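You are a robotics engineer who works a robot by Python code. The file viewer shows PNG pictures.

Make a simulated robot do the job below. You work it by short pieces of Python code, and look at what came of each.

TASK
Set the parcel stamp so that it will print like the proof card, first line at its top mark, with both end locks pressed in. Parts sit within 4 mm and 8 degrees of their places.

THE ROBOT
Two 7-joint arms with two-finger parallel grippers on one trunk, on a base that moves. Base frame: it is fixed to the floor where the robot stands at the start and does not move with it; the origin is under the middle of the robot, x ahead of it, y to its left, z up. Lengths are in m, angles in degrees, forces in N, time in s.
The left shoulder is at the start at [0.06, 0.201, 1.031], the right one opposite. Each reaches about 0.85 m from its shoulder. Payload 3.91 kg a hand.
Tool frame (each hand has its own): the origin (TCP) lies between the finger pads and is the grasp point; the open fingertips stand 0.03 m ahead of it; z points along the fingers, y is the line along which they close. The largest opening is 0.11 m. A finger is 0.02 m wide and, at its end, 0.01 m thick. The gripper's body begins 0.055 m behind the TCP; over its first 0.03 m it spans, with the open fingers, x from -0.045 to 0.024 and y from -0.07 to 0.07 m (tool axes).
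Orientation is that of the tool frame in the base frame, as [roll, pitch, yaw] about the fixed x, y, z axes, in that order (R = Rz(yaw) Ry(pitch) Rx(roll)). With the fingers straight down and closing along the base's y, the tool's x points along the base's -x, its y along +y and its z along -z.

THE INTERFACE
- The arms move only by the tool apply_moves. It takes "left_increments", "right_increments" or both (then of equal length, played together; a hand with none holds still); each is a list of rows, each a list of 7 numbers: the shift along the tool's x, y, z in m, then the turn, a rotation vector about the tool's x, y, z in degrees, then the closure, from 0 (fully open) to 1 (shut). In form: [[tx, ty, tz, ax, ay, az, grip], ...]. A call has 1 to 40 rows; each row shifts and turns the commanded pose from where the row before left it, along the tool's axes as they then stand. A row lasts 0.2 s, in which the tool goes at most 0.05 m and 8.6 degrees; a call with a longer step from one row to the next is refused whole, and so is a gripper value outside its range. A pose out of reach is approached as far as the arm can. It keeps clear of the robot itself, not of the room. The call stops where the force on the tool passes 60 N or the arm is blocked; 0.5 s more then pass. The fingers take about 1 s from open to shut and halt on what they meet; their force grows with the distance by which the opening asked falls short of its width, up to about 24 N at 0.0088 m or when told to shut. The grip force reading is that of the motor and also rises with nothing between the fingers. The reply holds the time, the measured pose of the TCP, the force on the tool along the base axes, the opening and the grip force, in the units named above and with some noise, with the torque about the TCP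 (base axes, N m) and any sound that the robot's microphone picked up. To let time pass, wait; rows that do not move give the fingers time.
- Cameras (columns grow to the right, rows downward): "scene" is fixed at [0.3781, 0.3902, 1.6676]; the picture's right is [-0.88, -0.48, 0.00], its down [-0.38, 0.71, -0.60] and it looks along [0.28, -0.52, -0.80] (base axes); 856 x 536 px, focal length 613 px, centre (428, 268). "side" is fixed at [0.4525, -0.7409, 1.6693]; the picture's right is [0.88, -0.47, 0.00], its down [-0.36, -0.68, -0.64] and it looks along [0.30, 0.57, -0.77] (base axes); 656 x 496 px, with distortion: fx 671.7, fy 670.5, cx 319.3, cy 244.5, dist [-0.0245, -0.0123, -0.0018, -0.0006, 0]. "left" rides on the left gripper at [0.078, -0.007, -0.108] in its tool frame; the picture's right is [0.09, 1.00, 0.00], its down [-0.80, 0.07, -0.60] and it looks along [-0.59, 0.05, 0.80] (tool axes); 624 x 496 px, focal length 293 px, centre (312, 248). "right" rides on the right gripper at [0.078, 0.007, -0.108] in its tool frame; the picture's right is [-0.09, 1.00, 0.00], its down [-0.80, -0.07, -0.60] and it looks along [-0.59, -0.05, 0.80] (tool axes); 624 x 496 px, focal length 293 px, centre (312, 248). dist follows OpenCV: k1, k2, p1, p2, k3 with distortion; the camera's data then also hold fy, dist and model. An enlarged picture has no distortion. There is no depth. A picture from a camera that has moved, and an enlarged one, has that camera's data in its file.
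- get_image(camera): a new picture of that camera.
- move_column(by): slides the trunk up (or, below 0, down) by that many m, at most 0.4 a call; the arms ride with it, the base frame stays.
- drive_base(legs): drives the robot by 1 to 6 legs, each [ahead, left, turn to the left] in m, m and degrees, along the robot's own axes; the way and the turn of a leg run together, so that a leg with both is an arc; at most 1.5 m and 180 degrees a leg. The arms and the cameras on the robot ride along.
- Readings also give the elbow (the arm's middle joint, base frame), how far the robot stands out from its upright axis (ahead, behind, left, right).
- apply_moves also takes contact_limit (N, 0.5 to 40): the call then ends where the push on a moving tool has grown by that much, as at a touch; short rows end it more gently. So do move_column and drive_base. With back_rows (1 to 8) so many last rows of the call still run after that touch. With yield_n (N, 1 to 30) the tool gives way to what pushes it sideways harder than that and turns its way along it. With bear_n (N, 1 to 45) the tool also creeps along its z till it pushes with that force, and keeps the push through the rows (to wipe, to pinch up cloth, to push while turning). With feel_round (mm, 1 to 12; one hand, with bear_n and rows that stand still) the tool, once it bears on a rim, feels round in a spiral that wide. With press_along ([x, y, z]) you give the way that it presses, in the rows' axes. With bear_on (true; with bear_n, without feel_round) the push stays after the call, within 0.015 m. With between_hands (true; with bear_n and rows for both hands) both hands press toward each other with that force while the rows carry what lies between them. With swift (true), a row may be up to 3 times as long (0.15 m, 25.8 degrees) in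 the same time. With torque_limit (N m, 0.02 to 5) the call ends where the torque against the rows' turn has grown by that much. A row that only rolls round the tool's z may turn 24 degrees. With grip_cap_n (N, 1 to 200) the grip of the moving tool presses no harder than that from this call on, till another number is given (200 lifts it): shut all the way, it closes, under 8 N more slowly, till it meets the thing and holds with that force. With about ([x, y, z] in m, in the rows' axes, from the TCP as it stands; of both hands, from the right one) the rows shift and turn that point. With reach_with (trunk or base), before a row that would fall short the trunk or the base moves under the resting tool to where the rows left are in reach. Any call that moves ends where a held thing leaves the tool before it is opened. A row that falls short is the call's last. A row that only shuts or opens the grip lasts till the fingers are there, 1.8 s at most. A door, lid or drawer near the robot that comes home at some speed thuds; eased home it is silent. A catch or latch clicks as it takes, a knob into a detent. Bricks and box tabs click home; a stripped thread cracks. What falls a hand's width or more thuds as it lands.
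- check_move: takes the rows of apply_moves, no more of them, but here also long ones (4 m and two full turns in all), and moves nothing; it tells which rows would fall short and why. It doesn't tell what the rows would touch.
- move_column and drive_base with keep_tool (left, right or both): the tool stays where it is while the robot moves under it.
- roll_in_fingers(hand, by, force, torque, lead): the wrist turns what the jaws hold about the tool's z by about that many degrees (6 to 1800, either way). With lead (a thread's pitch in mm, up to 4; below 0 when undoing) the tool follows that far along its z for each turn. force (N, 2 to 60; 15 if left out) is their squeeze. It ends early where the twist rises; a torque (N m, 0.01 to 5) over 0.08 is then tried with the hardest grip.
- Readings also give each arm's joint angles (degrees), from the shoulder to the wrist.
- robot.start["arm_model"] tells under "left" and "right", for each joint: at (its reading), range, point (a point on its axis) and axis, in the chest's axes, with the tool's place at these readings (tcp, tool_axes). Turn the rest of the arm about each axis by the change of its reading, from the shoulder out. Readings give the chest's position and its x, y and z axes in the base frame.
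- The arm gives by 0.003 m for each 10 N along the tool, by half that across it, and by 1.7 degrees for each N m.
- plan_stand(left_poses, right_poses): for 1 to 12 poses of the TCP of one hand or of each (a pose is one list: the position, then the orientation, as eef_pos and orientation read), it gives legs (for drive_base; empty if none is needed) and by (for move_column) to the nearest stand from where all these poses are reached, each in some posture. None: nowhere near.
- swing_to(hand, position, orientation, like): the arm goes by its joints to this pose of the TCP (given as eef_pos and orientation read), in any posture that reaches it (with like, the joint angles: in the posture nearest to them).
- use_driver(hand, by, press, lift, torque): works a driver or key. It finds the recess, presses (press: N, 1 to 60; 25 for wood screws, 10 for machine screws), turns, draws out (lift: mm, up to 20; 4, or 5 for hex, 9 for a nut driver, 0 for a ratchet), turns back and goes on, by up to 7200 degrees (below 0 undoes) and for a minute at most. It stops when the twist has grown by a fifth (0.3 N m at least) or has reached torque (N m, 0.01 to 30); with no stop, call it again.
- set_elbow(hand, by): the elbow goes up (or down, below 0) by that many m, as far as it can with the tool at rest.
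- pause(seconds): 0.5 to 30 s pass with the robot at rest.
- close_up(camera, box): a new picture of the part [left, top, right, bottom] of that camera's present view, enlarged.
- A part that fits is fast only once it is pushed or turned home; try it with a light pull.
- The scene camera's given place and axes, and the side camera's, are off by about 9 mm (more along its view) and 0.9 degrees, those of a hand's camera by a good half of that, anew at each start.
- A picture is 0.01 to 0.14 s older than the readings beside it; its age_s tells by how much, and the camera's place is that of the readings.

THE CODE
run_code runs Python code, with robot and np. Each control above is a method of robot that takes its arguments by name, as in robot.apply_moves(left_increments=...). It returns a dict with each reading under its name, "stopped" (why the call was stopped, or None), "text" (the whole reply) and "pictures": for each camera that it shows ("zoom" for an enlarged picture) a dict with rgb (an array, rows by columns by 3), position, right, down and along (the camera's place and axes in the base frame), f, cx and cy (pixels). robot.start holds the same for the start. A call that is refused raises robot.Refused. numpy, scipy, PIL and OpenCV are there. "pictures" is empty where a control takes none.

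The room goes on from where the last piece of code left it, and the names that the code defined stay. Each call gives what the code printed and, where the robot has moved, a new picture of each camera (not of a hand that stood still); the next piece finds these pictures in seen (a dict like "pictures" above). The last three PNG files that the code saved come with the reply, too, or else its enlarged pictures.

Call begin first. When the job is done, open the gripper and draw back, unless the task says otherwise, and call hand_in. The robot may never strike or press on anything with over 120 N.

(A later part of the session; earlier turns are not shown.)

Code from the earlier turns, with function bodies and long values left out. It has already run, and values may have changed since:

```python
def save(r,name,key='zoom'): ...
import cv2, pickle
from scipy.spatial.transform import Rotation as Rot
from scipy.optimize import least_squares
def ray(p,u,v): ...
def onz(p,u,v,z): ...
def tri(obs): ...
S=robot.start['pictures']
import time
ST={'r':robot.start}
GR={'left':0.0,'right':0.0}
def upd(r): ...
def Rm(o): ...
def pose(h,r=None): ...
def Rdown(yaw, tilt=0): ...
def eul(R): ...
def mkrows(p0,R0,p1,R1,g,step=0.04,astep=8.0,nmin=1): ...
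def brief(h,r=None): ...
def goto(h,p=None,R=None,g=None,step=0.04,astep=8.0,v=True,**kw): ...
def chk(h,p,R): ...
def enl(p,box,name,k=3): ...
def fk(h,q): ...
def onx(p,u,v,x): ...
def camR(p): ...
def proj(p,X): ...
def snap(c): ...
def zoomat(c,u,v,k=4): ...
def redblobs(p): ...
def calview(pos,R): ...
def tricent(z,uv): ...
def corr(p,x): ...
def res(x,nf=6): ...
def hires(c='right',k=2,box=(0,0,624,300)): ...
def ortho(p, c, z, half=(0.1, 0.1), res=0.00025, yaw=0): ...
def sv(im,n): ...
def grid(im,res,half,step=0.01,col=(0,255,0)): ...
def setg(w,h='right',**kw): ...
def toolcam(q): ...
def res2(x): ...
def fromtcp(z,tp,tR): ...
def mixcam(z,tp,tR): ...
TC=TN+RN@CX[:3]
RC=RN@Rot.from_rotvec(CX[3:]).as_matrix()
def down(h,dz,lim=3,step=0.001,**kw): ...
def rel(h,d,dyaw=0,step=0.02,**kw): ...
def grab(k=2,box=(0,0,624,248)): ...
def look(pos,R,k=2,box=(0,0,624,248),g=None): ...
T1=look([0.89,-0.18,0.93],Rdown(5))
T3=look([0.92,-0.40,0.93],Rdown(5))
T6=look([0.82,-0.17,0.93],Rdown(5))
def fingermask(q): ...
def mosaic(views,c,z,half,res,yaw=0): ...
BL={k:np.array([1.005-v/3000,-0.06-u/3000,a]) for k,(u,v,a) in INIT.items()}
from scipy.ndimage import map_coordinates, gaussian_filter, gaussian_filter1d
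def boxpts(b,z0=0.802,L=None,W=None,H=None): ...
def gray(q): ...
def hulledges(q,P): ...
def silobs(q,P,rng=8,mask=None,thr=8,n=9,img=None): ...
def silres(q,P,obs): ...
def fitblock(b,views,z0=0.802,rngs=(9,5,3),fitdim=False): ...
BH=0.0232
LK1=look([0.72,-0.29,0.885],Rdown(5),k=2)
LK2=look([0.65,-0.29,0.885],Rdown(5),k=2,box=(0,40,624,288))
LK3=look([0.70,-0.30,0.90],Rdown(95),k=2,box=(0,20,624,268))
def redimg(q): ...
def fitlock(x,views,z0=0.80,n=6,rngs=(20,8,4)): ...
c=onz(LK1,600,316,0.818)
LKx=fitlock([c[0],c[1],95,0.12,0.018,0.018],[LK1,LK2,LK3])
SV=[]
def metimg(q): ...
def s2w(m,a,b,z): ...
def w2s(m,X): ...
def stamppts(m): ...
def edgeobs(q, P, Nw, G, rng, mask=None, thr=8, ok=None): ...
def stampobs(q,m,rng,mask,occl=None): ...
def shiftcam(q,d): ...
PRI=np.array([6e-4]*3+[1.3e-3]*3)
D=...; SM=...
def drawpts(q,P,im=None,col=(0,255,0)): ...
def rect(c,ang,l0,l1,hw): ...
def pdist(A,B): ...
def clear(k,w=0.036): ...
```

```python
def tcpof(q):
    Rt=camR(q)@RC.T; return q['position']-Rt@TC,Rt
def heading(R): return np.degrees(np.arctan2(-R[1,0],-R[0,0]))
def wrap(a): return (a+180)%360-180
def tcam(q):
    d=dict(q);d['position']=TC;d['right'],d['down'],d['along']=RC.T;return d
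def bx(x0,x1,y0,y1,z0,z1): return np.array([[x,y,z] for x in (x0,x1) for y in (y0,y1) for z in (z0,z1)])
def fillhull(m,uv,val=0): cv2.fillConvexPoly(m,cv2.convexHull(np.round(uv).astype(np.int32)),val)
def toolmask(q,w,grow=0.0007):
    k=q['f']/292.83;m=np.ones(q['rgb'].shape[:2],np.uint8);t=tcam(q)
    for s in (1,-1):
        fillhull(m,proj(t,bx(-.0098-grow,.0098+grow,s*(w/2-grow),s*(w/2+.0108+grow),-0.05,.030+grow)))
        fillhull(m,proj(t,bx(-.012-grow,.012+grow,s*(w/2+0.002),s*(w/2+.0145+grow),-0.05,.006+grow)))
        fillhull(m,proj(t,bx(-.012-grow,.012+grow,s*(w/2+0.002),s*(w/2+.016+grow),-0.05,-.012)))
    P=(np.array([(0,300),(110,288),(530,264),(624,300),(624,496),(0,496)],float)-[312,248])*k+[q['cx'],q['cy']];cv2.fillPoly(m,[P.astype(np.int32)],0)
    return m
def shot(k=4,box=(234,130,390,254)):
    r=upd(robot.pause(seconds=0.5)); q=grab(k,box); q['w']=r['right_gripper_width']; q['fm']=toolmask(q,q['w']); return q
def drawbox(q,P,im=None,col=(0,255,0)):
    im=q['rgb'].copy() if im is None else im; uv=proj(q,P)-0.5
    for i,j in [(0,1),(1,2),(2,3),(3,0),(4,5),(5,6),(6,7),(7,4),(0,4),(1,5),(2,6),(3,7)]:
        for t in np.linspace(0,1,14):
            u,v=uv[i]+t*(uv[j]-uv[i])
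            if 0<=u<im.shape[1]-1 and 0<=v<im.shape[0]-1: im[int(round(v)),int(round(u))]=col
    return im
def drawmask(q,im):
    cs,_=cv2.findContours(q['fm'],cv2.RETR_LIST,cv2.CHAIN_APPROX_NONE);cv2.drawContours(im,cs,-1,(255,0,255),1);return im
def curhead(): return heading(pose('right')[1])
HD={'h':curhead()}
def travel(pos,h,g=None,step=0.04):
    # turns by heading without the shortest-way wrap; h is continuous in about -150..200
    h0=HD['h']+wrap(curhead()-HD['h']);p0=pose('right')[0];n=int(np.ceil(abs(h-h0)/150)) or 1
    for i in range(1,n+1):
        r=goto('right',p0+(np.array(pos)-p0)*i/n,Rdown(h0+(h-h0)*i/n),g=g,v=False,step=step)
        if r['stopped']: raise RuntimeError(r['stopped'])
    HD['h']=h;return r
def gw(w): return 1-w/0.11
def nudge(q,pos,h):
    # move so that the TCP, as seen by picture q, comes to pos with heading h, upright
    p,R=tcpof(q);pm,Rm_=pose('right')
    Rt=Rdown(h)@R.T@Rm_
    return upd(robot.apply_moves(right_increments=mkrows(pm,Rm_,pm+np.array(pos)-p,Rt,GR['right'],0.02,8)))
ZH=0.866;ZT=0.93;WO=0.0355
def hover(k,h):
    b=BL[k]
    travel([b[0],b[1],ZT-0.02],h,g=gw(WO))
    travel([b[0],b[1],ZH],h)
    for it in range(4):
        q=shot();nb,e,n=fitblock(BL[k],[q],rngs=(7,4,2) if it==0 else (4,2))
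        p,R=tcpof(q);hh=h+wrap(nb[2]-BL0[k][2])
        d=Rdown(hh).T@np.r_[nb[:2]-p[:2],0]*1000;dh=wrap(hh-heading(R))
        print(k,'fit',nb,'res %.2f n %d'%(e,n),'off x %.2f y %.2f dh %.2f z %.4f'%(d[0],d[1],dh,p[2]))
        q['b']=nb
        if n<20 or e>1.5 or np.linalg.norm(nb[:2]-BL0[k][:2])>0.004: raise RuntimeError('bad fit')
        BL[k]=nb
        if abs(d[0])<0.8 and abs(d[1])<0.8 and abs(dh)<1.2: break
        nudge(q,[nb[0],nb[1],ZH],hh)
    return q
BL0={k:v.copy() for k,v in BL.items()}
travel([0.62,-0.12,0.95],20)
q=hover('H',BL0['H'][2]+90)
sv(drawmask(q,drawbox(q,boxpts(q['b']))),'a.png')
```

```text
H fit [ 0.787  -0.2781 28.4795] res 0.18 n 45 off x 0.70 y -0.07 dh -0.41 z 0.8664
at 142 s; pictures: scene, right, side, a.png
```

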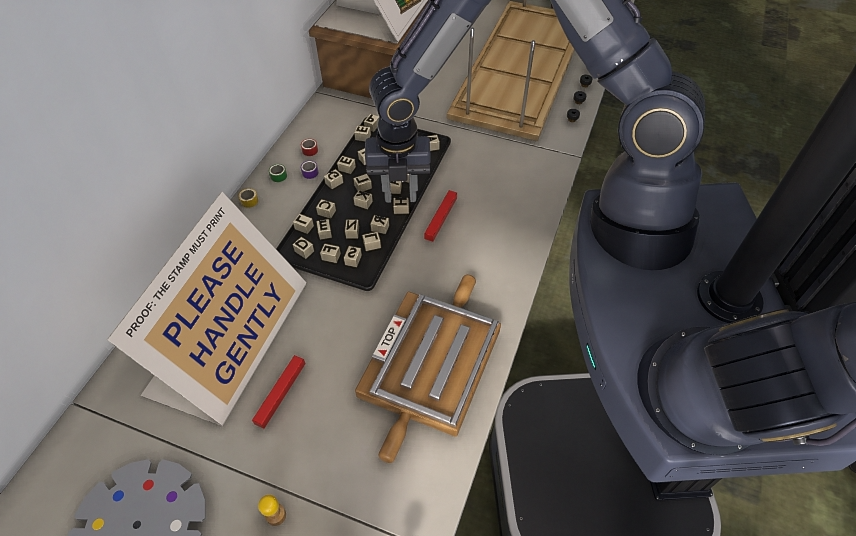

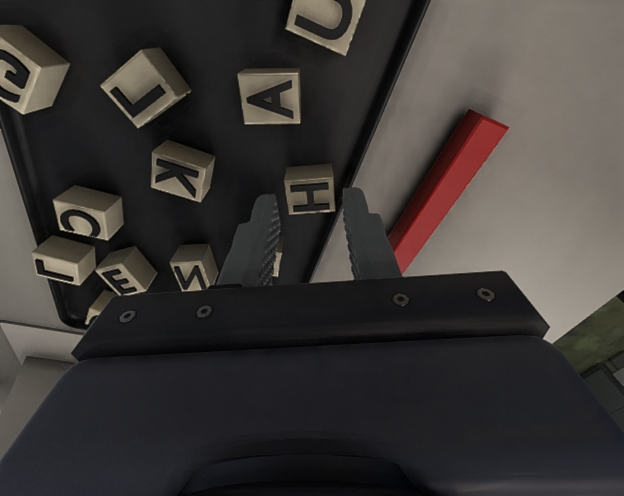

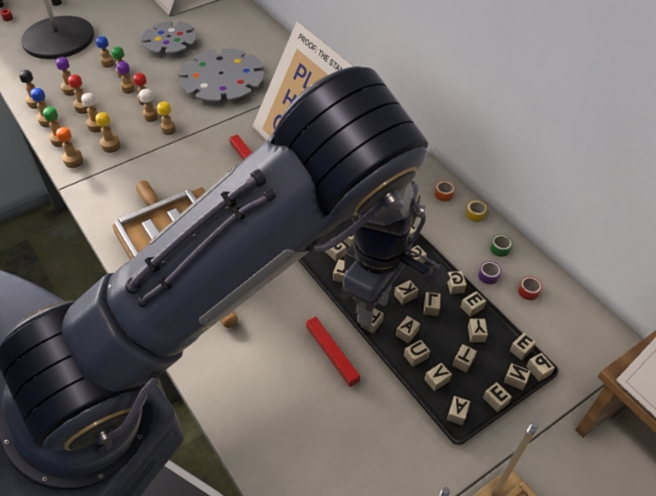

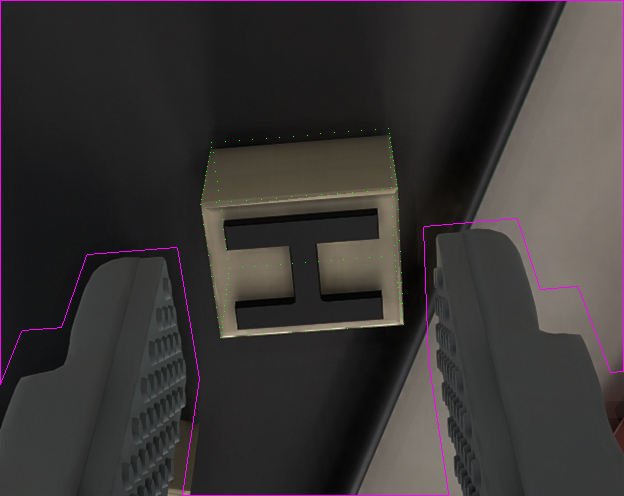

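```python
ZP=0.8465
p,R=tcpof(q)
r=down('right',p[2]-ZP,lim=4,step=0.003);brief('right')
q1=shot(box=(234,150,390,274))
r=setg(0.0);brief('right')
q2=shot(box=(234,150,390,274));print(tcpof(q2)[0],q2['w'])
r=rel('right',[0,0,0.012],step=0.004);r=rel('right',[0,0,0.05]);brief('right')
q3=shot(box=(234,150,390,274))
sv(np.hstack([drawbox(q1,boxpts(BL['H'])),drawbox(q2,boxpts(BL['H']))]),'a.png');sv(q3['rgb'],'b.png')
```

```text
right t 143.3 pos [0.7859, -0.278, 0.8474] ori [179.9, 0.2, -61.1] F [0.2, -0.1, 0.2] w 0.0352 gf 0.0 q [24.3, 42.9, 5.1, 103.1, -41.9, 34.1, -73.6] 
right t 144.5 pos [0.7856, -0.278, 0.8469] ori [179.8, 0.1, -61.1] F [0.5, -0.7, -0.6] w 0.0271 gf 24.3 q [24.3, 43.0, 5.0, 103.1, -42.0, 34.1, -73.6] 
[ 0.7862 -0.2776  0.8462] 0.0271
right t 147.2 pos [0.7869, -0.2773, 0.9077] ori [179.8, 0.2, -61.1] F [0.2, 0.0, 0.5] w 0.0271 gf 23.8 q [24.4, 34.6, 8.9, 103.9, -37.4, 42.1, -77.1]
at 148 s; pictures: scene, right, side, a.png, b.png
```

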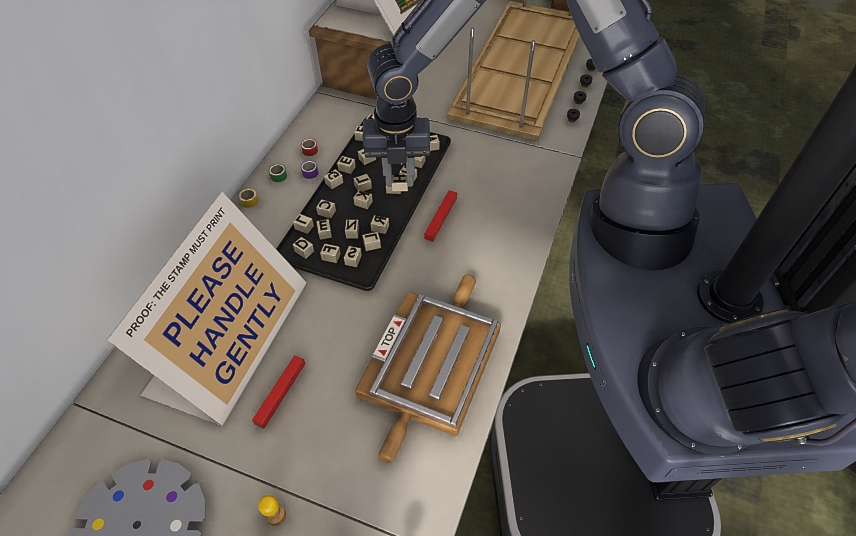

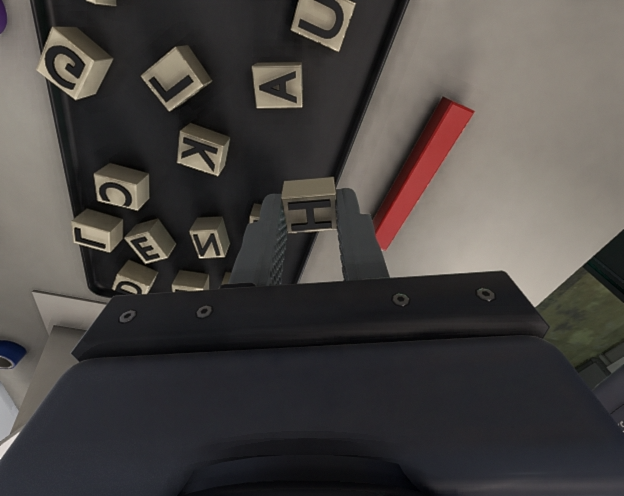

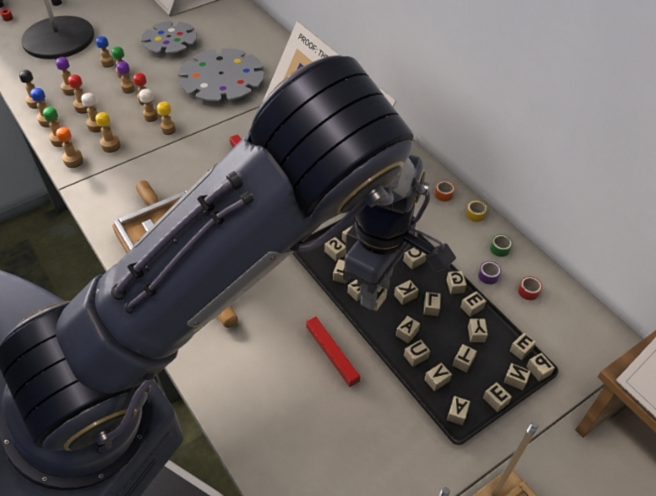

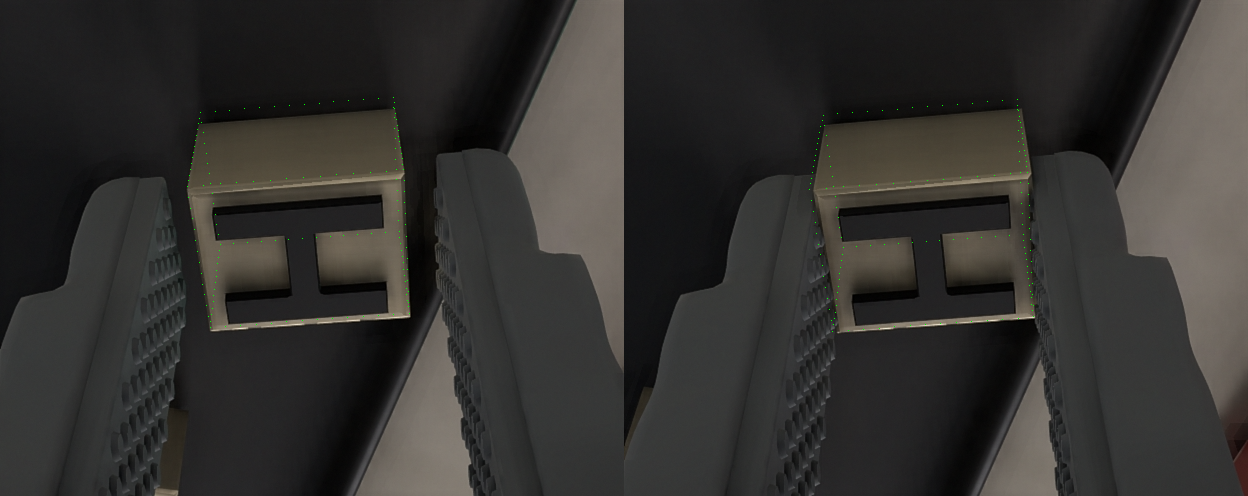

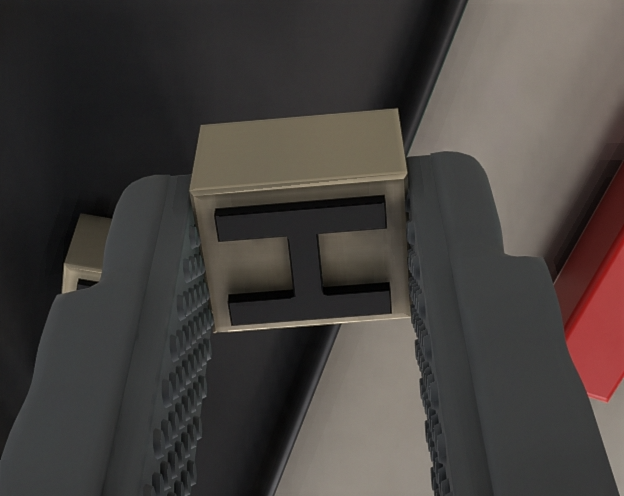

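```python
def handpts(x,L=0.028,W=0.022,H=None):
    # x: x,y,ztop (tool axes), tilt about y (deg)
    H=BH if H is None else H
    P=np.array([[sx*W/2,sy*L/2,z] for z in (0,H) for sx,sy in ((1,1),(1,-1),(-1,-1),(-1,1))])
    return P@Rot.from_euler('y',x[3],degrees=True).as_matrix().T+x[:3]
t=tcam(q3)
C={0:(406.5,176),1:(191,193),2:(215,332.5),3:(411,316.5),4:(398,109),5:(201,126)}
for ft in (0,1):
    s=least_squares(lambda x:np.r_[np.concatenate([proj(t,handpts(np.r_[x[:3],x[3]*ft],H=x[4])[i])[0]-uv for i,uv in C.items()]),x[3]*0.01],[0,0,0.02,0,0.022],x_scale=[1e-3]*3+[1,1e-3]);print(s.x,s.fun.round(1))
print(tcpof(q2)[0][2])
im=ortho(q,BL['H'],0.8252+0.0015,(0.018,0.018),0.0001,BL['H'][2]);sv(np.hstack([im,im[::-1,::-1]]),'a.png')
```

```text
[-0.0003 -0.0001  0.0225  0.      0.0208] [-0.7 -1.  -0.3 -0.4 -0.7 -0.   1.5  1.1 -1.4  0.5  1.7 -0.   0. ]
[-0.0002 -0.0001  0.0223  1.3643  0.02  ] [-0.3 -0.1 -0.5  0.5 -0.6 -0.9  1.6  0.2 -0.8  0.3  0.7 -0.1  0. ]
0.8461662106147804
at 148 s; pictures: a.png
```

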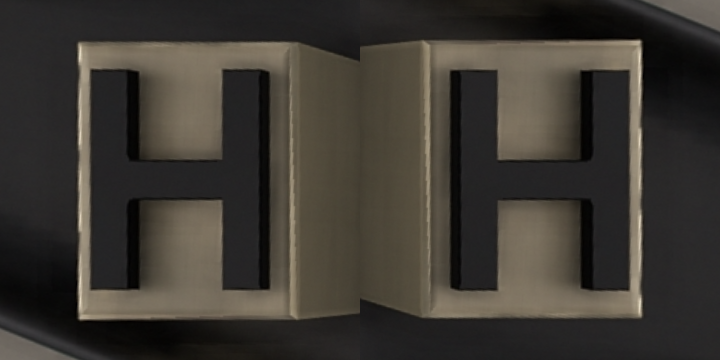

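```python
BH=0.0215;Z0=0.8025;ZF=0.8265
def fitblock(b,views,z0=None,rngs=(9,5,3)):
    z0=Z0 if z0 is None else z0; x=np.array(b,float)
    for rg in rngs:
        O=[silobs(q,boxpts(x,z0),rg*q['f']/585,q['fm'],thr=6) for q in views]
        s=least_squares(lambda y:np.array(sum([silres(q,boxpts(y,z0),o) for q,o in zip(views,O)],[])),x,loss='cauchy',f_scale=1.5,x_scale=[1e-3,1e-3,3]);x=s.x
    return x,np.median(np.abs(s.fun)),len(s.fun)
def inhand(q,zt):
    t=tcam(q);x=np.array([0,0,zt,0.]);G=gray(q)
    for rg in (12,5):
        P=handpts(x);obs=[];uv=proj(t,P)
        for i,j,sg in ((4,5,-1),(2,3,1)):
            d=uv[j]-uv[i];nn=np.array([d[1],-d[0]])/np.linalg.norm(d);nn*=np.sign(nn[1])*sg
            for tt in np.linspace(.12,.88,15):
                p0=uv[i]+tt*d;ss=np.arange(-rg,rg+.01,.25);pp=p0+ss[:,None]*nn-.5
                pr=map_coordinates(G,[pp[:,1],pp[:,0]],order=1);gd=-gaussian_filter1d(pr,2,order=1,mode='nearest')*4
                w=gd*np.exp(-.5*(ss/rg)**2);m=np.argmax(w)
                if gd[m]>3: obs.append((i,j,tt,nn,p0+ss[m]*nn))
        s=least_squares(lambda y:np.r_[silres(t,handpts(np.r_[y[0],0,y[1],0]),obs),(y[1]-zt)/0.0002],[x[0],zt],loss='soft_l1',x_scale=1e-3);x[0],x[2]=s.x
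    return x,np.median(np.abs(s.fun)),len(obs)
IH,e,n=inhand(q2,tcpof(q2)[0][2]-Z0-BH);print(IH,e,n,inhand(q3,IH[2]))
PL={}   # placed: (row,i) -> name,a,b
PITCH=0.0223;ROWA=[0.0461,0,-0.0461]
def slotb(i): return (i-2.5)*PITCH
def stampbox(a,b,L=0.028,W=0.022,H=0.0245,da=0):
    c=s2w(SM,a,b,0);return boxpts([c[0],c[1],SM[2]+da],ZF,L,W,H)
EXTRA=[]
def track(q,held=None):
    m=toolmask(q,q['w'])
    if held is not None: fillhull(m,proj(tcam(q),held))
    metimg(q);d=np.zeros(6)
    for rg in (7,3,2):
        qq=shiftcam(q,d);mm=m.copy()
        for v in PL.values(): fillhull(mm,proj(qq,stampbox(v[1],v[2],0.0295,0.024)))
        for P in EXTRA: fillhull(mm,proj(qq,P))
        I,nn,pt=stampobs(qq,SM,rg*q['f']/585,mm);P,o=stamppts(SM)
        def f(y):
            e=((proj(shiftcam(q,y),P[I])-pt)*nn).sum(1)/0.7
            return np.r_[np.sign(e)*np.sqrt(2*np.log1p(e*e/2))*0.4,y/(PRI*[1.5,1.5,1,1,1,1.5])]
        s=least_squares(f,d,x_scale=1e-3);d=s.x
    qq=shiftcam(q,d);qq['fm']=mm;qq['I']=I;qq['d']=d;qq['info']='n %d nb %d res %.2f d %s'%(len(I),(o[I,3]!=0).sum(),np.median(np.abs(s.fun[:-6]))/0.4*0.7,(d[:3]*1000).round(1));qq['nb']=(o[I,3]!=0).sum()
    return qq
def heldstate(q,IH):
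    p,R=tcpof(q);c=p+R@np.r_[IH[:2],IH[2]+BH];return c,R
def sshot(held=True):
    q=shot(2,(0,10,624,258));return track(q,handpts(IH-[0,0,0.003,0],0.030,0.0245,BH+0.004) if held else None)
def servo(a,b,zb,h,tola=0.00045,tolb=0.0005,nmax=5,tag=''):
    # bring the held block's foot to stamp place (a,b) at height zb
    for it in range(nmax):
        q=sshot();c,R=heldstate(q,IH);ab=w2s(SM,c);dh=wrap(h-heading(R));tilt=np.degrees(np.arccos(-R[2,2]))
        print(' ',tag,'da %.2f db %.2f z %.4f dh %.2f tilt %.2f'%((ab[0]-a)*1e3,(ab[1]-b)*1e3,c[2],dh,tilt),q['info'])
        if abs(ab[0]-a)<tola and abs(ab[1]-b)<tolb and abs(dh)<0.7 and tilt<0.8: return q,True
        if it==nmax-1: break
        nudge(q,s2w(SM,a,b,zb)-Rdown(h)@np.r_[IH[:2],IH[2]+BH],h)
    return q,False
def carry(a,b,h):
    p=pose('right')[0];travel([p[0],p[1],ZT],HD['h'])
    t=s2w(SM,a,b,ZT);travel(t,h);t[2]=0.8415+IH[2]+BH+0.014;travel(t,h)
hP=SM[2]+90
carry(0,slotb(0),hP)
q,ok=servo(0,slotb(0),0.8415,hP)
sv(drawmask(q,drawpts(q,stamppts(SM)[0][q['I']])),'a.png')
```

```text
[-0.0004  0.      0.0224  0.    ] 0.2149961577085226 30 (array([-0.0004,  0.    ,  0.0225,  0.    ]), np.float64(0.006263039311936731), 30)
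   da 0.64 db -0.00 z 0.8550 dh 0.07 tilt 0.40 n 64 nb 38 res 0.24 d [-0.2 -0.4 -0.2]
   da 0.84 db -1.00 z 0.8430 dh 0.04 tilt 0.47 n 59 nb 38 res 0.25 d [ 0.1 -0.3 -0.5]
   da -0.83 db -0.40 z 0.8408 dh 0.07 tilt 0.15 n 64 nb 38 res 0.09 d [ 0.2 -0.5 -0.3]
   da 0.08 db -0.17 z 0.8412 dh 0.06 tilt 0.19 n 59 nb 38 res 0.23 d [ 0.   0.1 -0.1]
at 156 s; pictures: scene, right, side, a.png
```

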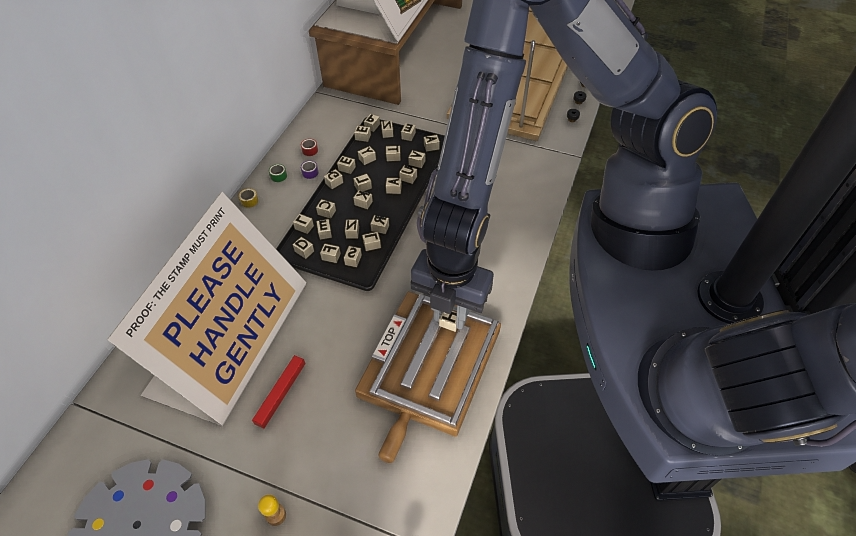

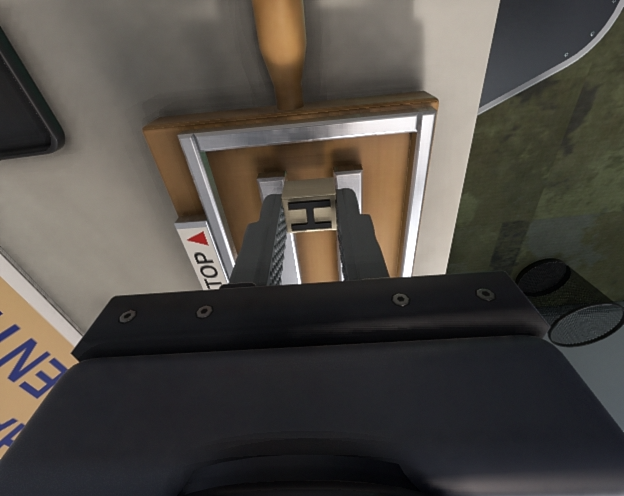

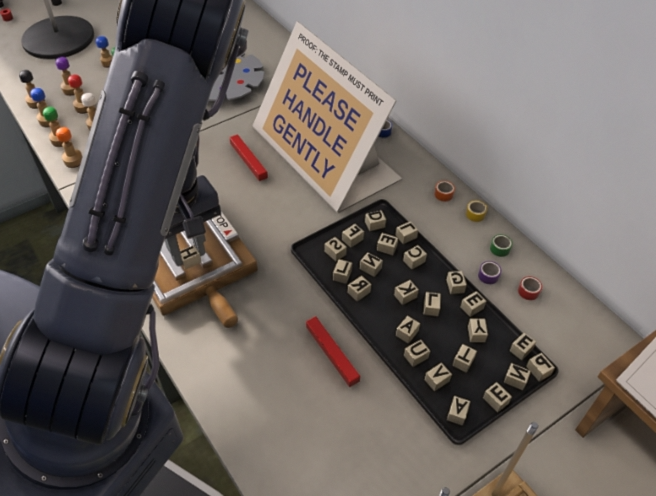

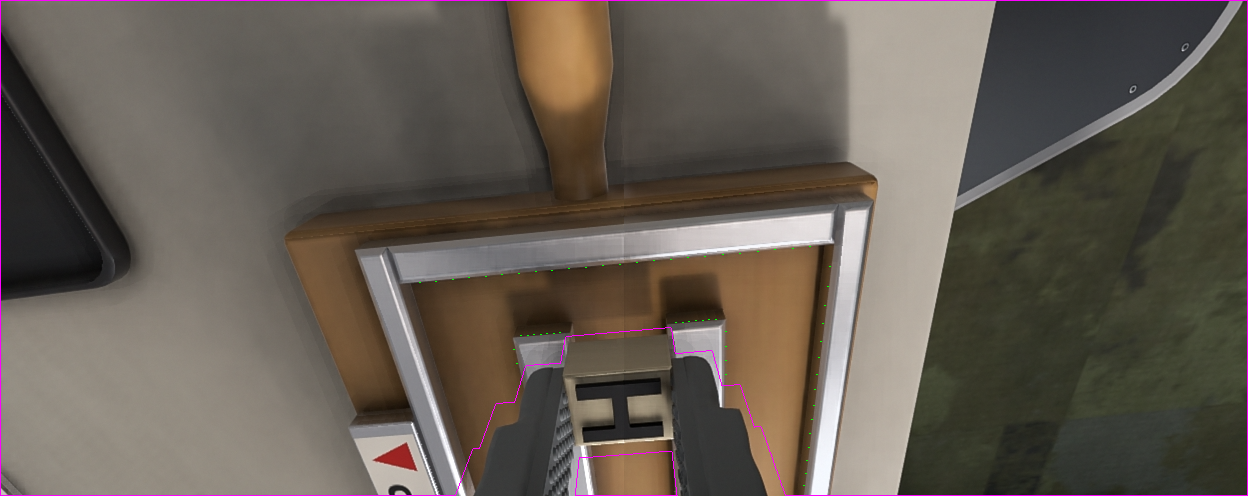

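```python
r=down('right',0.018,lim=3);brief('right')
q=sshot();c,R=heldstate(q,IH);print(w2s(SM,c)*1000,c[2],q['info'],ST['r']['right_force'])
q4=shot(box=(234,150,390,274))
sv(q['rgb'],'a.png');sv(np.hstack([q3['rgb'],q4['rgb']]),'b.png')
```

```text
right t 159.5 pos [0.5804, -0.0673, 0.8699] ori [-179.9, 0.1, -85.6] F [-0.6, 0.0, 1.1] w 0.0271 gf 23.7 q [-22.2, 50.4, 1.5, 115.4, -43.0, 29.2, 0.2] STOP:stopped in row 17 (right hand): the force on the tool changed by as much as was asked; the commanded pose now lies on the row's line, as far along as the tool got
[  0.2737 -56.3324] 0.8256796776851536 n 55 nb 38 res 0.23 d [ 0.6 -0.  -0.2] [0.0, 0.3, 0.6]
at 161 s; pictures: scene, right, side, a.png, b.png
```

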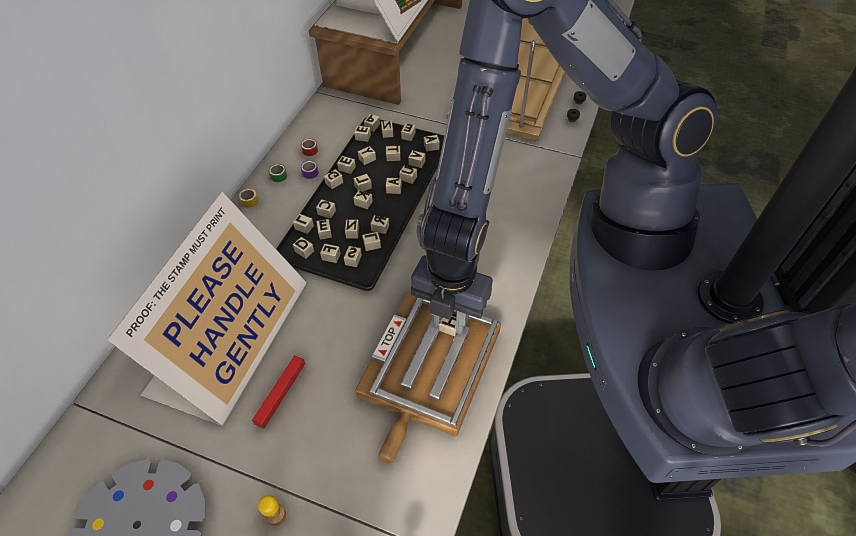

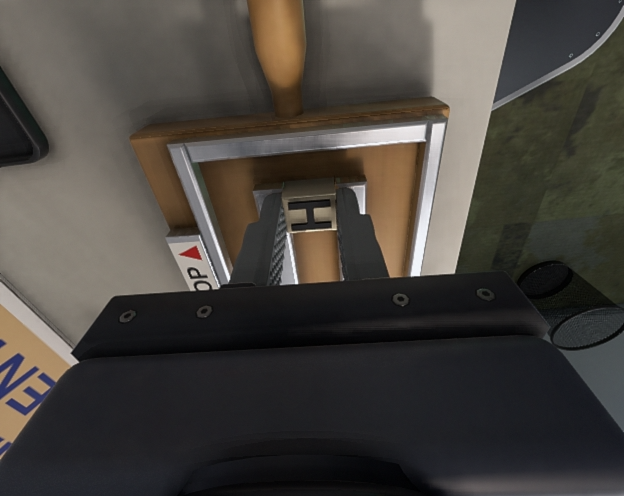

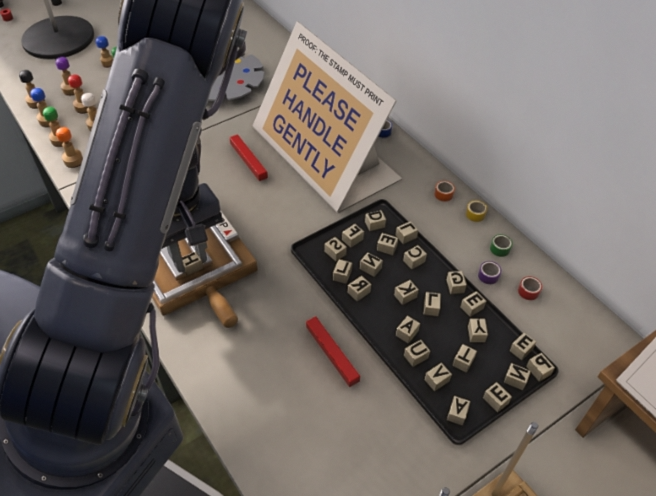

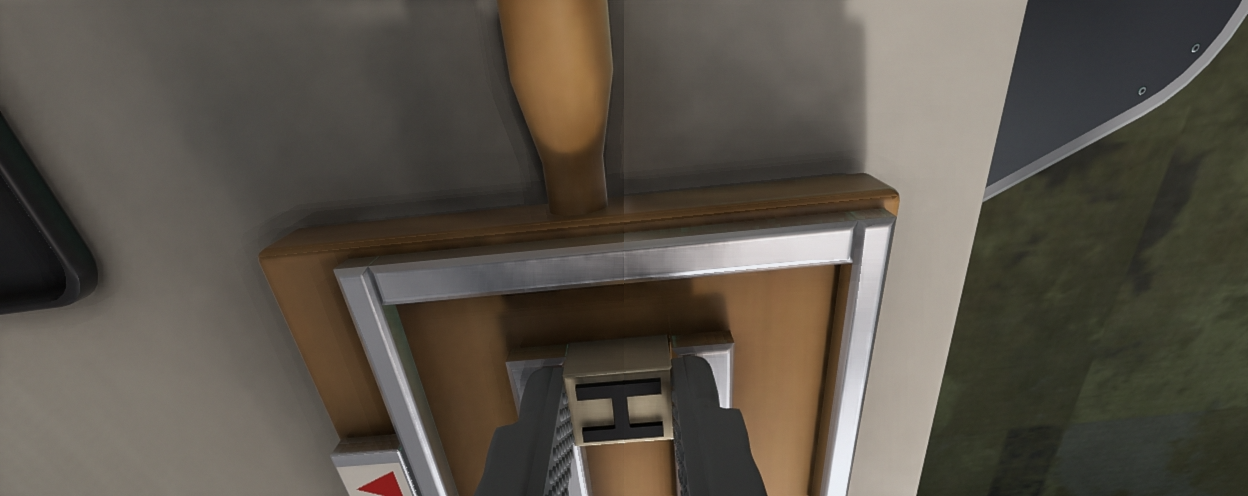

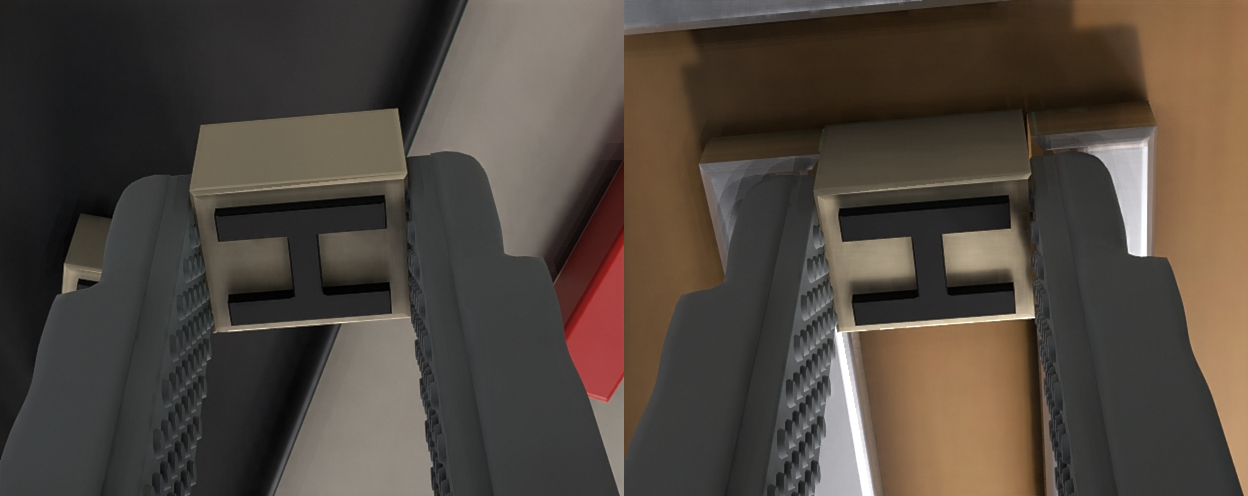

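```python
ZF=0.826;ZP=0.846
def release(key,name):
    q=sshot();c,R=heldstate(q,IH);ab=w2s(SM,c)
    setg(0.034);upd(robot.pause(seconds=0.5))
    r=rel('right',[0,0,0.016],step=0.004);r=rel('right',[0,0,0.02])
    PL[key]=(name,ab[0],ab[1]);BL.pop(name,None)
    print('released',name,key,(ab*1000).round(2),'z %.4f'%c[2],'F',r['right_force'])
def pick(k,h):
    global IH
    p=pose('right')[0]
    if p[2]<ZT-0.01: travel([p[0],p[1],ZT],HD['h'])
    b=BL[k];travel([b[0],b[1],ZT],h,g=gw(WO))
    q=hover(k,h);p,R=tcpof(q)
    r=down('right',p[2]-ZP,lim=4,step=0.003)
    if r['stopped']: brief('right');raise RuntimeError('touch on the way down')
    r=setg(0.0);q2=shot(box=(234,150,390,274))
    if not 0.026<q2['w']<0.0285: brief('right');raise RuntimeError('odd width')
    zt=tcpof(q2)[0][2]-Z0-BH
    rel('right',[0,0,0.012],step=0.004);q3=shot(box=(234,150,390,274))
    a=inhand(q2,zt);IH,e,n=inhand(q3,a[0][2]);print(' held',k,q3['w'],(a[0][:3]*1000).round(2),(IH[:3]*1000).round(2),round(e,2),n)
    if n<20 or e>1 or abs(IH[0])>0.002: raise RuntimeError('odd hold')
    rel('right',[0,0,0.06]);return q3
def place(row,i,name,h,side=1):
    a=ROWA[row];b=slotb(i);nb=PL.get((row,i-side))
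    off=0.005*side if nb else 0
    if nb: b=b*0.5+0.5*(nb[2]+side*PITCH) if side*(nb[2]+side*PITCH-b)<0 else nb[2]+side*(PITCH-0.0001)
    p=pose('right')[0];travel([p[0],p[1],ZT],HD['h'])
    o=Rdown(h)@np.r_[IH[:2],IH[2]+BH]
    t=s2w(SM,a,b+off,0.857)-o;travel([t[0],t[1],ZT],h);travel(t,h)
    q=sshot();c,R=heldstate(q,IH);ab=w2s(SM,c)
    if abs(ab[0]-a)>0.0015 or abs(ab[1]-b-off)>0.0015: q,ok=servo(a,b+off,0.857,h,0.0015,0.0015,tag='high')
    nudge(q,s2w(SM,a,b+off,0.841)-o,h)
    q,ok=servo(a,b+off,0.841,h,0.0005,0.0015 if nb else 0.0006,nmax=7,tag='over')
    if not ok: raise RuntimeError('no alignment')
    c,R=heldstate(q,IH)
    r=down('right',c[2]-ZF-0.0015,lim=3,step=0.0015)
    if r['stopped']: brief('right');raise RuntimeError('touch on the way in')
    for it in range(6):
        q=sshot();c,R=heldstate(q,IH);ab=w2s(SM,c);e=(ab[1]-b)*side
        print('  in da %.2f db %.2f z %.4f'%((ab[0]-a)*1e3,(ab[1]-b)*1e3,c[2]),ST['r']['right_force'],q['info'])
        if abs(e)<0.00035 or (nb and e<0) or it==5: break
        mv=-e*side*(0.8 if abs(e)>0.002 else 0.85)
        d=s2w(SM,(a-ab[0])*0.6,mv,0)-s2w(SM,0,0,0);d[2]=(ZF+0.001-c[2])*0.6
        rel('right',d,step=0.0015)
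    r=down('right',0.005,lim=2.5,step=0.0007)
    if not r['stopped']: raise RuntimeError('no floor felt')
    q=sshot();c,R=heldstate(q,IH)
    if c[2]>ZF+0.0015: raise RuntimeError('not seated %.4f'%c[2])
    release((row,i),name);return q
release((1,0),'H')
t=time.time()
q3=pick('A1',BL0['A1'][2]+90)
q=place(1,1,'A1',hP)
print(time.time()-t)
sv(q3['rgb'],'a.png');sv(q['rgb'],'b.png');sv(shot(box=(234,110,390,234))['rgb'],'c.png')
```

```text
released H (1, 0) [  0.28 -56.32] z 0.8257 F [-0.1, 0.9, -0.1]
A1 fit [ 0.8255 -0.3169 24.0443] res 0.72 n 54 off x -1.06 y 2.97 dh 0.35 z 0.8661
A1 fit [ 0.8257 -0.3169 23.9085] res 0.72 n 54 off x -0.03 y -0.16 dh 0.26 z 0.8671
 held A1 0.0272 [ 0.79  0.   21.98] [ 0.73  0.   22.06] 0.52 30
  over da -0.38 db 1.05 z 0.8409 dh 0.02 tilt 0.26 n 80 nb 38 res 0.24 d [ 0.1 -0.5 -0.1]
  in da -0.34 db 6.34 z 0.8282 [0.3, 0.1, 0.1] n 73 nb 37 res 0.25 d [0.5 0.3 0.1]
  in da 0.05 db 0.05 z 0.8276 [0.0, 0.3, 0.7] n 70 nb 38 res 0.25 d [-0.5 -0.6 -0.7]
released A1 (1, 1) [  0.3 -33.3] z 0.8261 F [1.0, 0.2, -0.6]
32.6444993019104
at 195 s; pictures: scene, right, side, a.png, b.png, c.png
```

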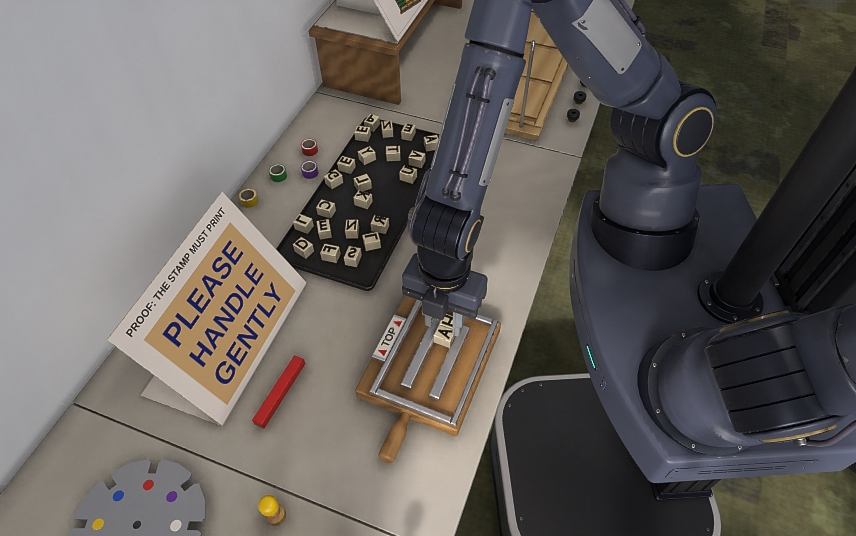

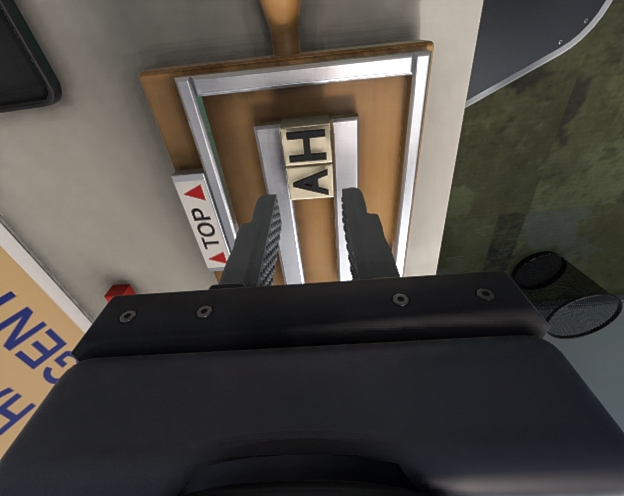

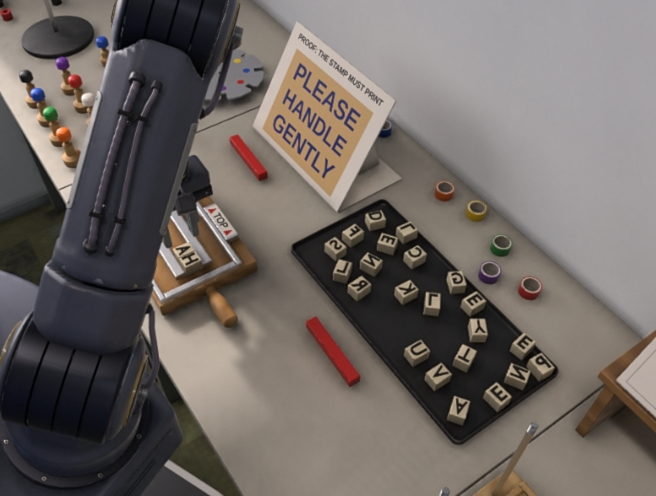

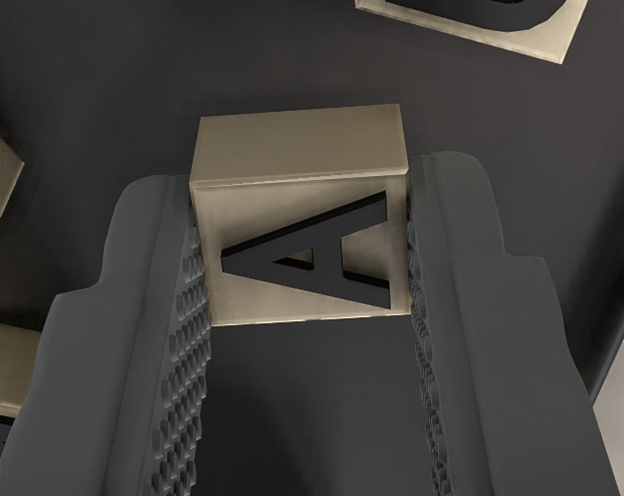

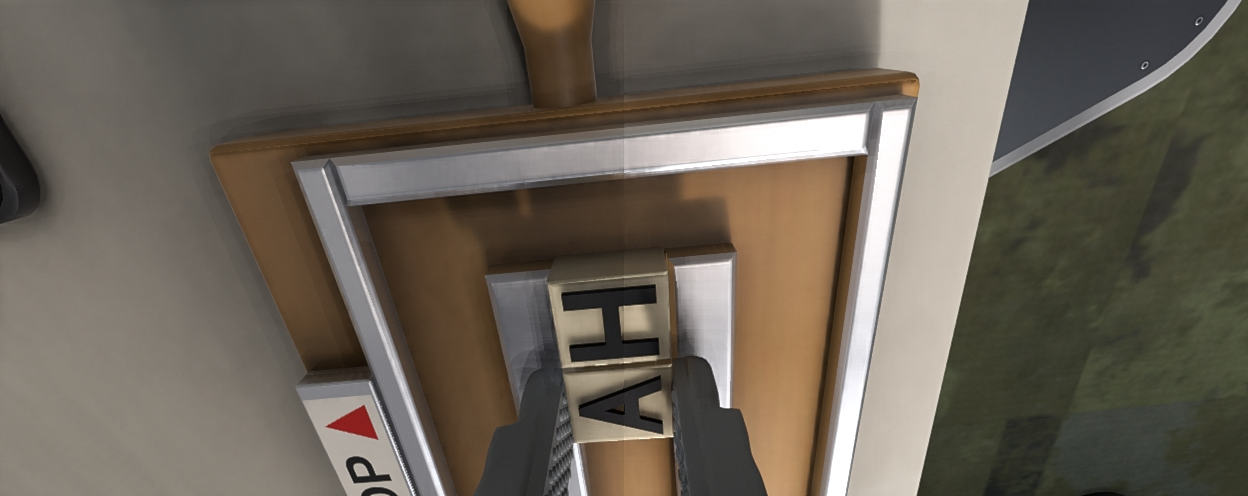

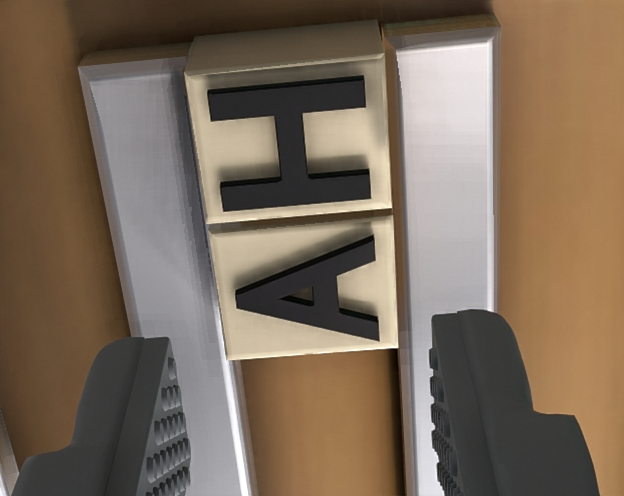

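```python
def place(row,i,name,h,side=1):
    a=ROWA[row];b=slotb(i)-0.0002*side;nb=PL.get((row,i-side))
    off=0.005*side if nb else 0
    p=pose('right')[0];travel([p[0],p[1],ZT],HD['h'])
    o=Rdown(h)@np.r_[IH[:2],IH[2]+BH]
    t=s2w(SM,a,b+off,0.857)-o;travel([t[0],t[1],ZT],h);travel(t,h)
    q=sshot();c,R=heldstate(q,IH);ab=w2s(SM,c)
    if abs(ab[0]-a)>0.0015 or abs(ab[1]-b-off)>0.0015: q,ok=servo(a,b+off,0.857,h,0.0015,0.0015,tag='high')
    nudge(q,s2w(SM,a,b+off,0.841)-o,h)
    q,ok=servo(a,b+off,0.841,h,0.0005,0.0015 if nb else 0.0006,nmax=7,tag='over')
    if not ok: raise RuntimeError('no alignment')
    c,R=heldstate(q,IH)
    r=down('right',c[2]-ZF-0.0015,lim=3,step=0.0015)
    if r['stopped']: brief('right');raise RuntimeError('touch on the way in')
    return seat(row,i,name,side)
def seat(row,i,name,side=1):
    a=ROWA[row];b=slotb(i)-0.0002*side;nb=PL.get((row,i-side));onfloor=False
    for it in range(8):
        q=sshot();c,R=heldstate(q,IH);ab=w2s(SM,c);e=(ab[1]-b)*side
        print('  in da %.2f db %.2f z %.4f'%((ab[0]-a)*1e3,(ab[1]-b)*1e3,c[2]),ST['r']['right_force'],q['info'])
        good=abs(e)<0.0005 or (nb and e<0) or it>=6
        if good and onfloor: break
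        if (good or abs(e)<0.0012) and not onfloor:
            r=down('right',0.005,lim=2.5,step=0.0007);onfloor=True
            if not r['stopped']: raise RuntimeError('no floor felt')
            continue
        mv=-e*side*0.8
        d=s2w(SM,(a-ab[0])*0.6,mv,0)-s2w(SM,0,0,0);d[2]=0.0002 if onfloor else (ZF+0.001-c[2])*0.6
        rel('right',d,step=0.0015)
    if c[2]>ZF+0.0015: raise RuntimeError('not seated %.4f'%c[2])
    release((row,i),name);return q
hN=SM[2]-90
q3=pick('N1',BL0['N1'][2]-90)
q=place(1,2,'N1',hP)
sv(shot(box=(234,70,390,194))['rgb'],'b.png')
p=pose('right')[0];travel([p[0],p[1],ZT],HD['h'])
travel([0.80,-0.15,ZT],80);travel([0.89,-0.13,ZT],80)
q=shot(2,(0,40,624,288));sv(q['rgb'],'a.png');QC=q
```

```text
N1 fit [  0.8403  -0.1845 116.4583] res 0.79 n 54 off x -0.89 y 0.11 dh 0.35 z 0.8678
N1 fit [  0.8408  -0.1849 116.353 ] res 0.98 n 54 off x 0.05 y 0.34 dh -0.23 z 0.8669
 held N1 0.027 [-2.2   0.   23.36] [-2.2   0.   23.42] 0.29 30
Traceback (most recent call last):
  File "code34", line 34, in <module>
    q3=pick('N1',BL0['N1'][2]-90)
  File "code33", line 22, in pick
    if n<20 or e>1 or abs(IH[0])>0.002: raise RuntimeError('odd hold')
                                        ^^^^^^^^^^^^^^^^^^^^^^^^^^^^^^
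RuntimeError: odd hold
at 206 s; pictures: scene, right, side, 362_zoom.png, 366_zoom.png, 369_zoom.png
```

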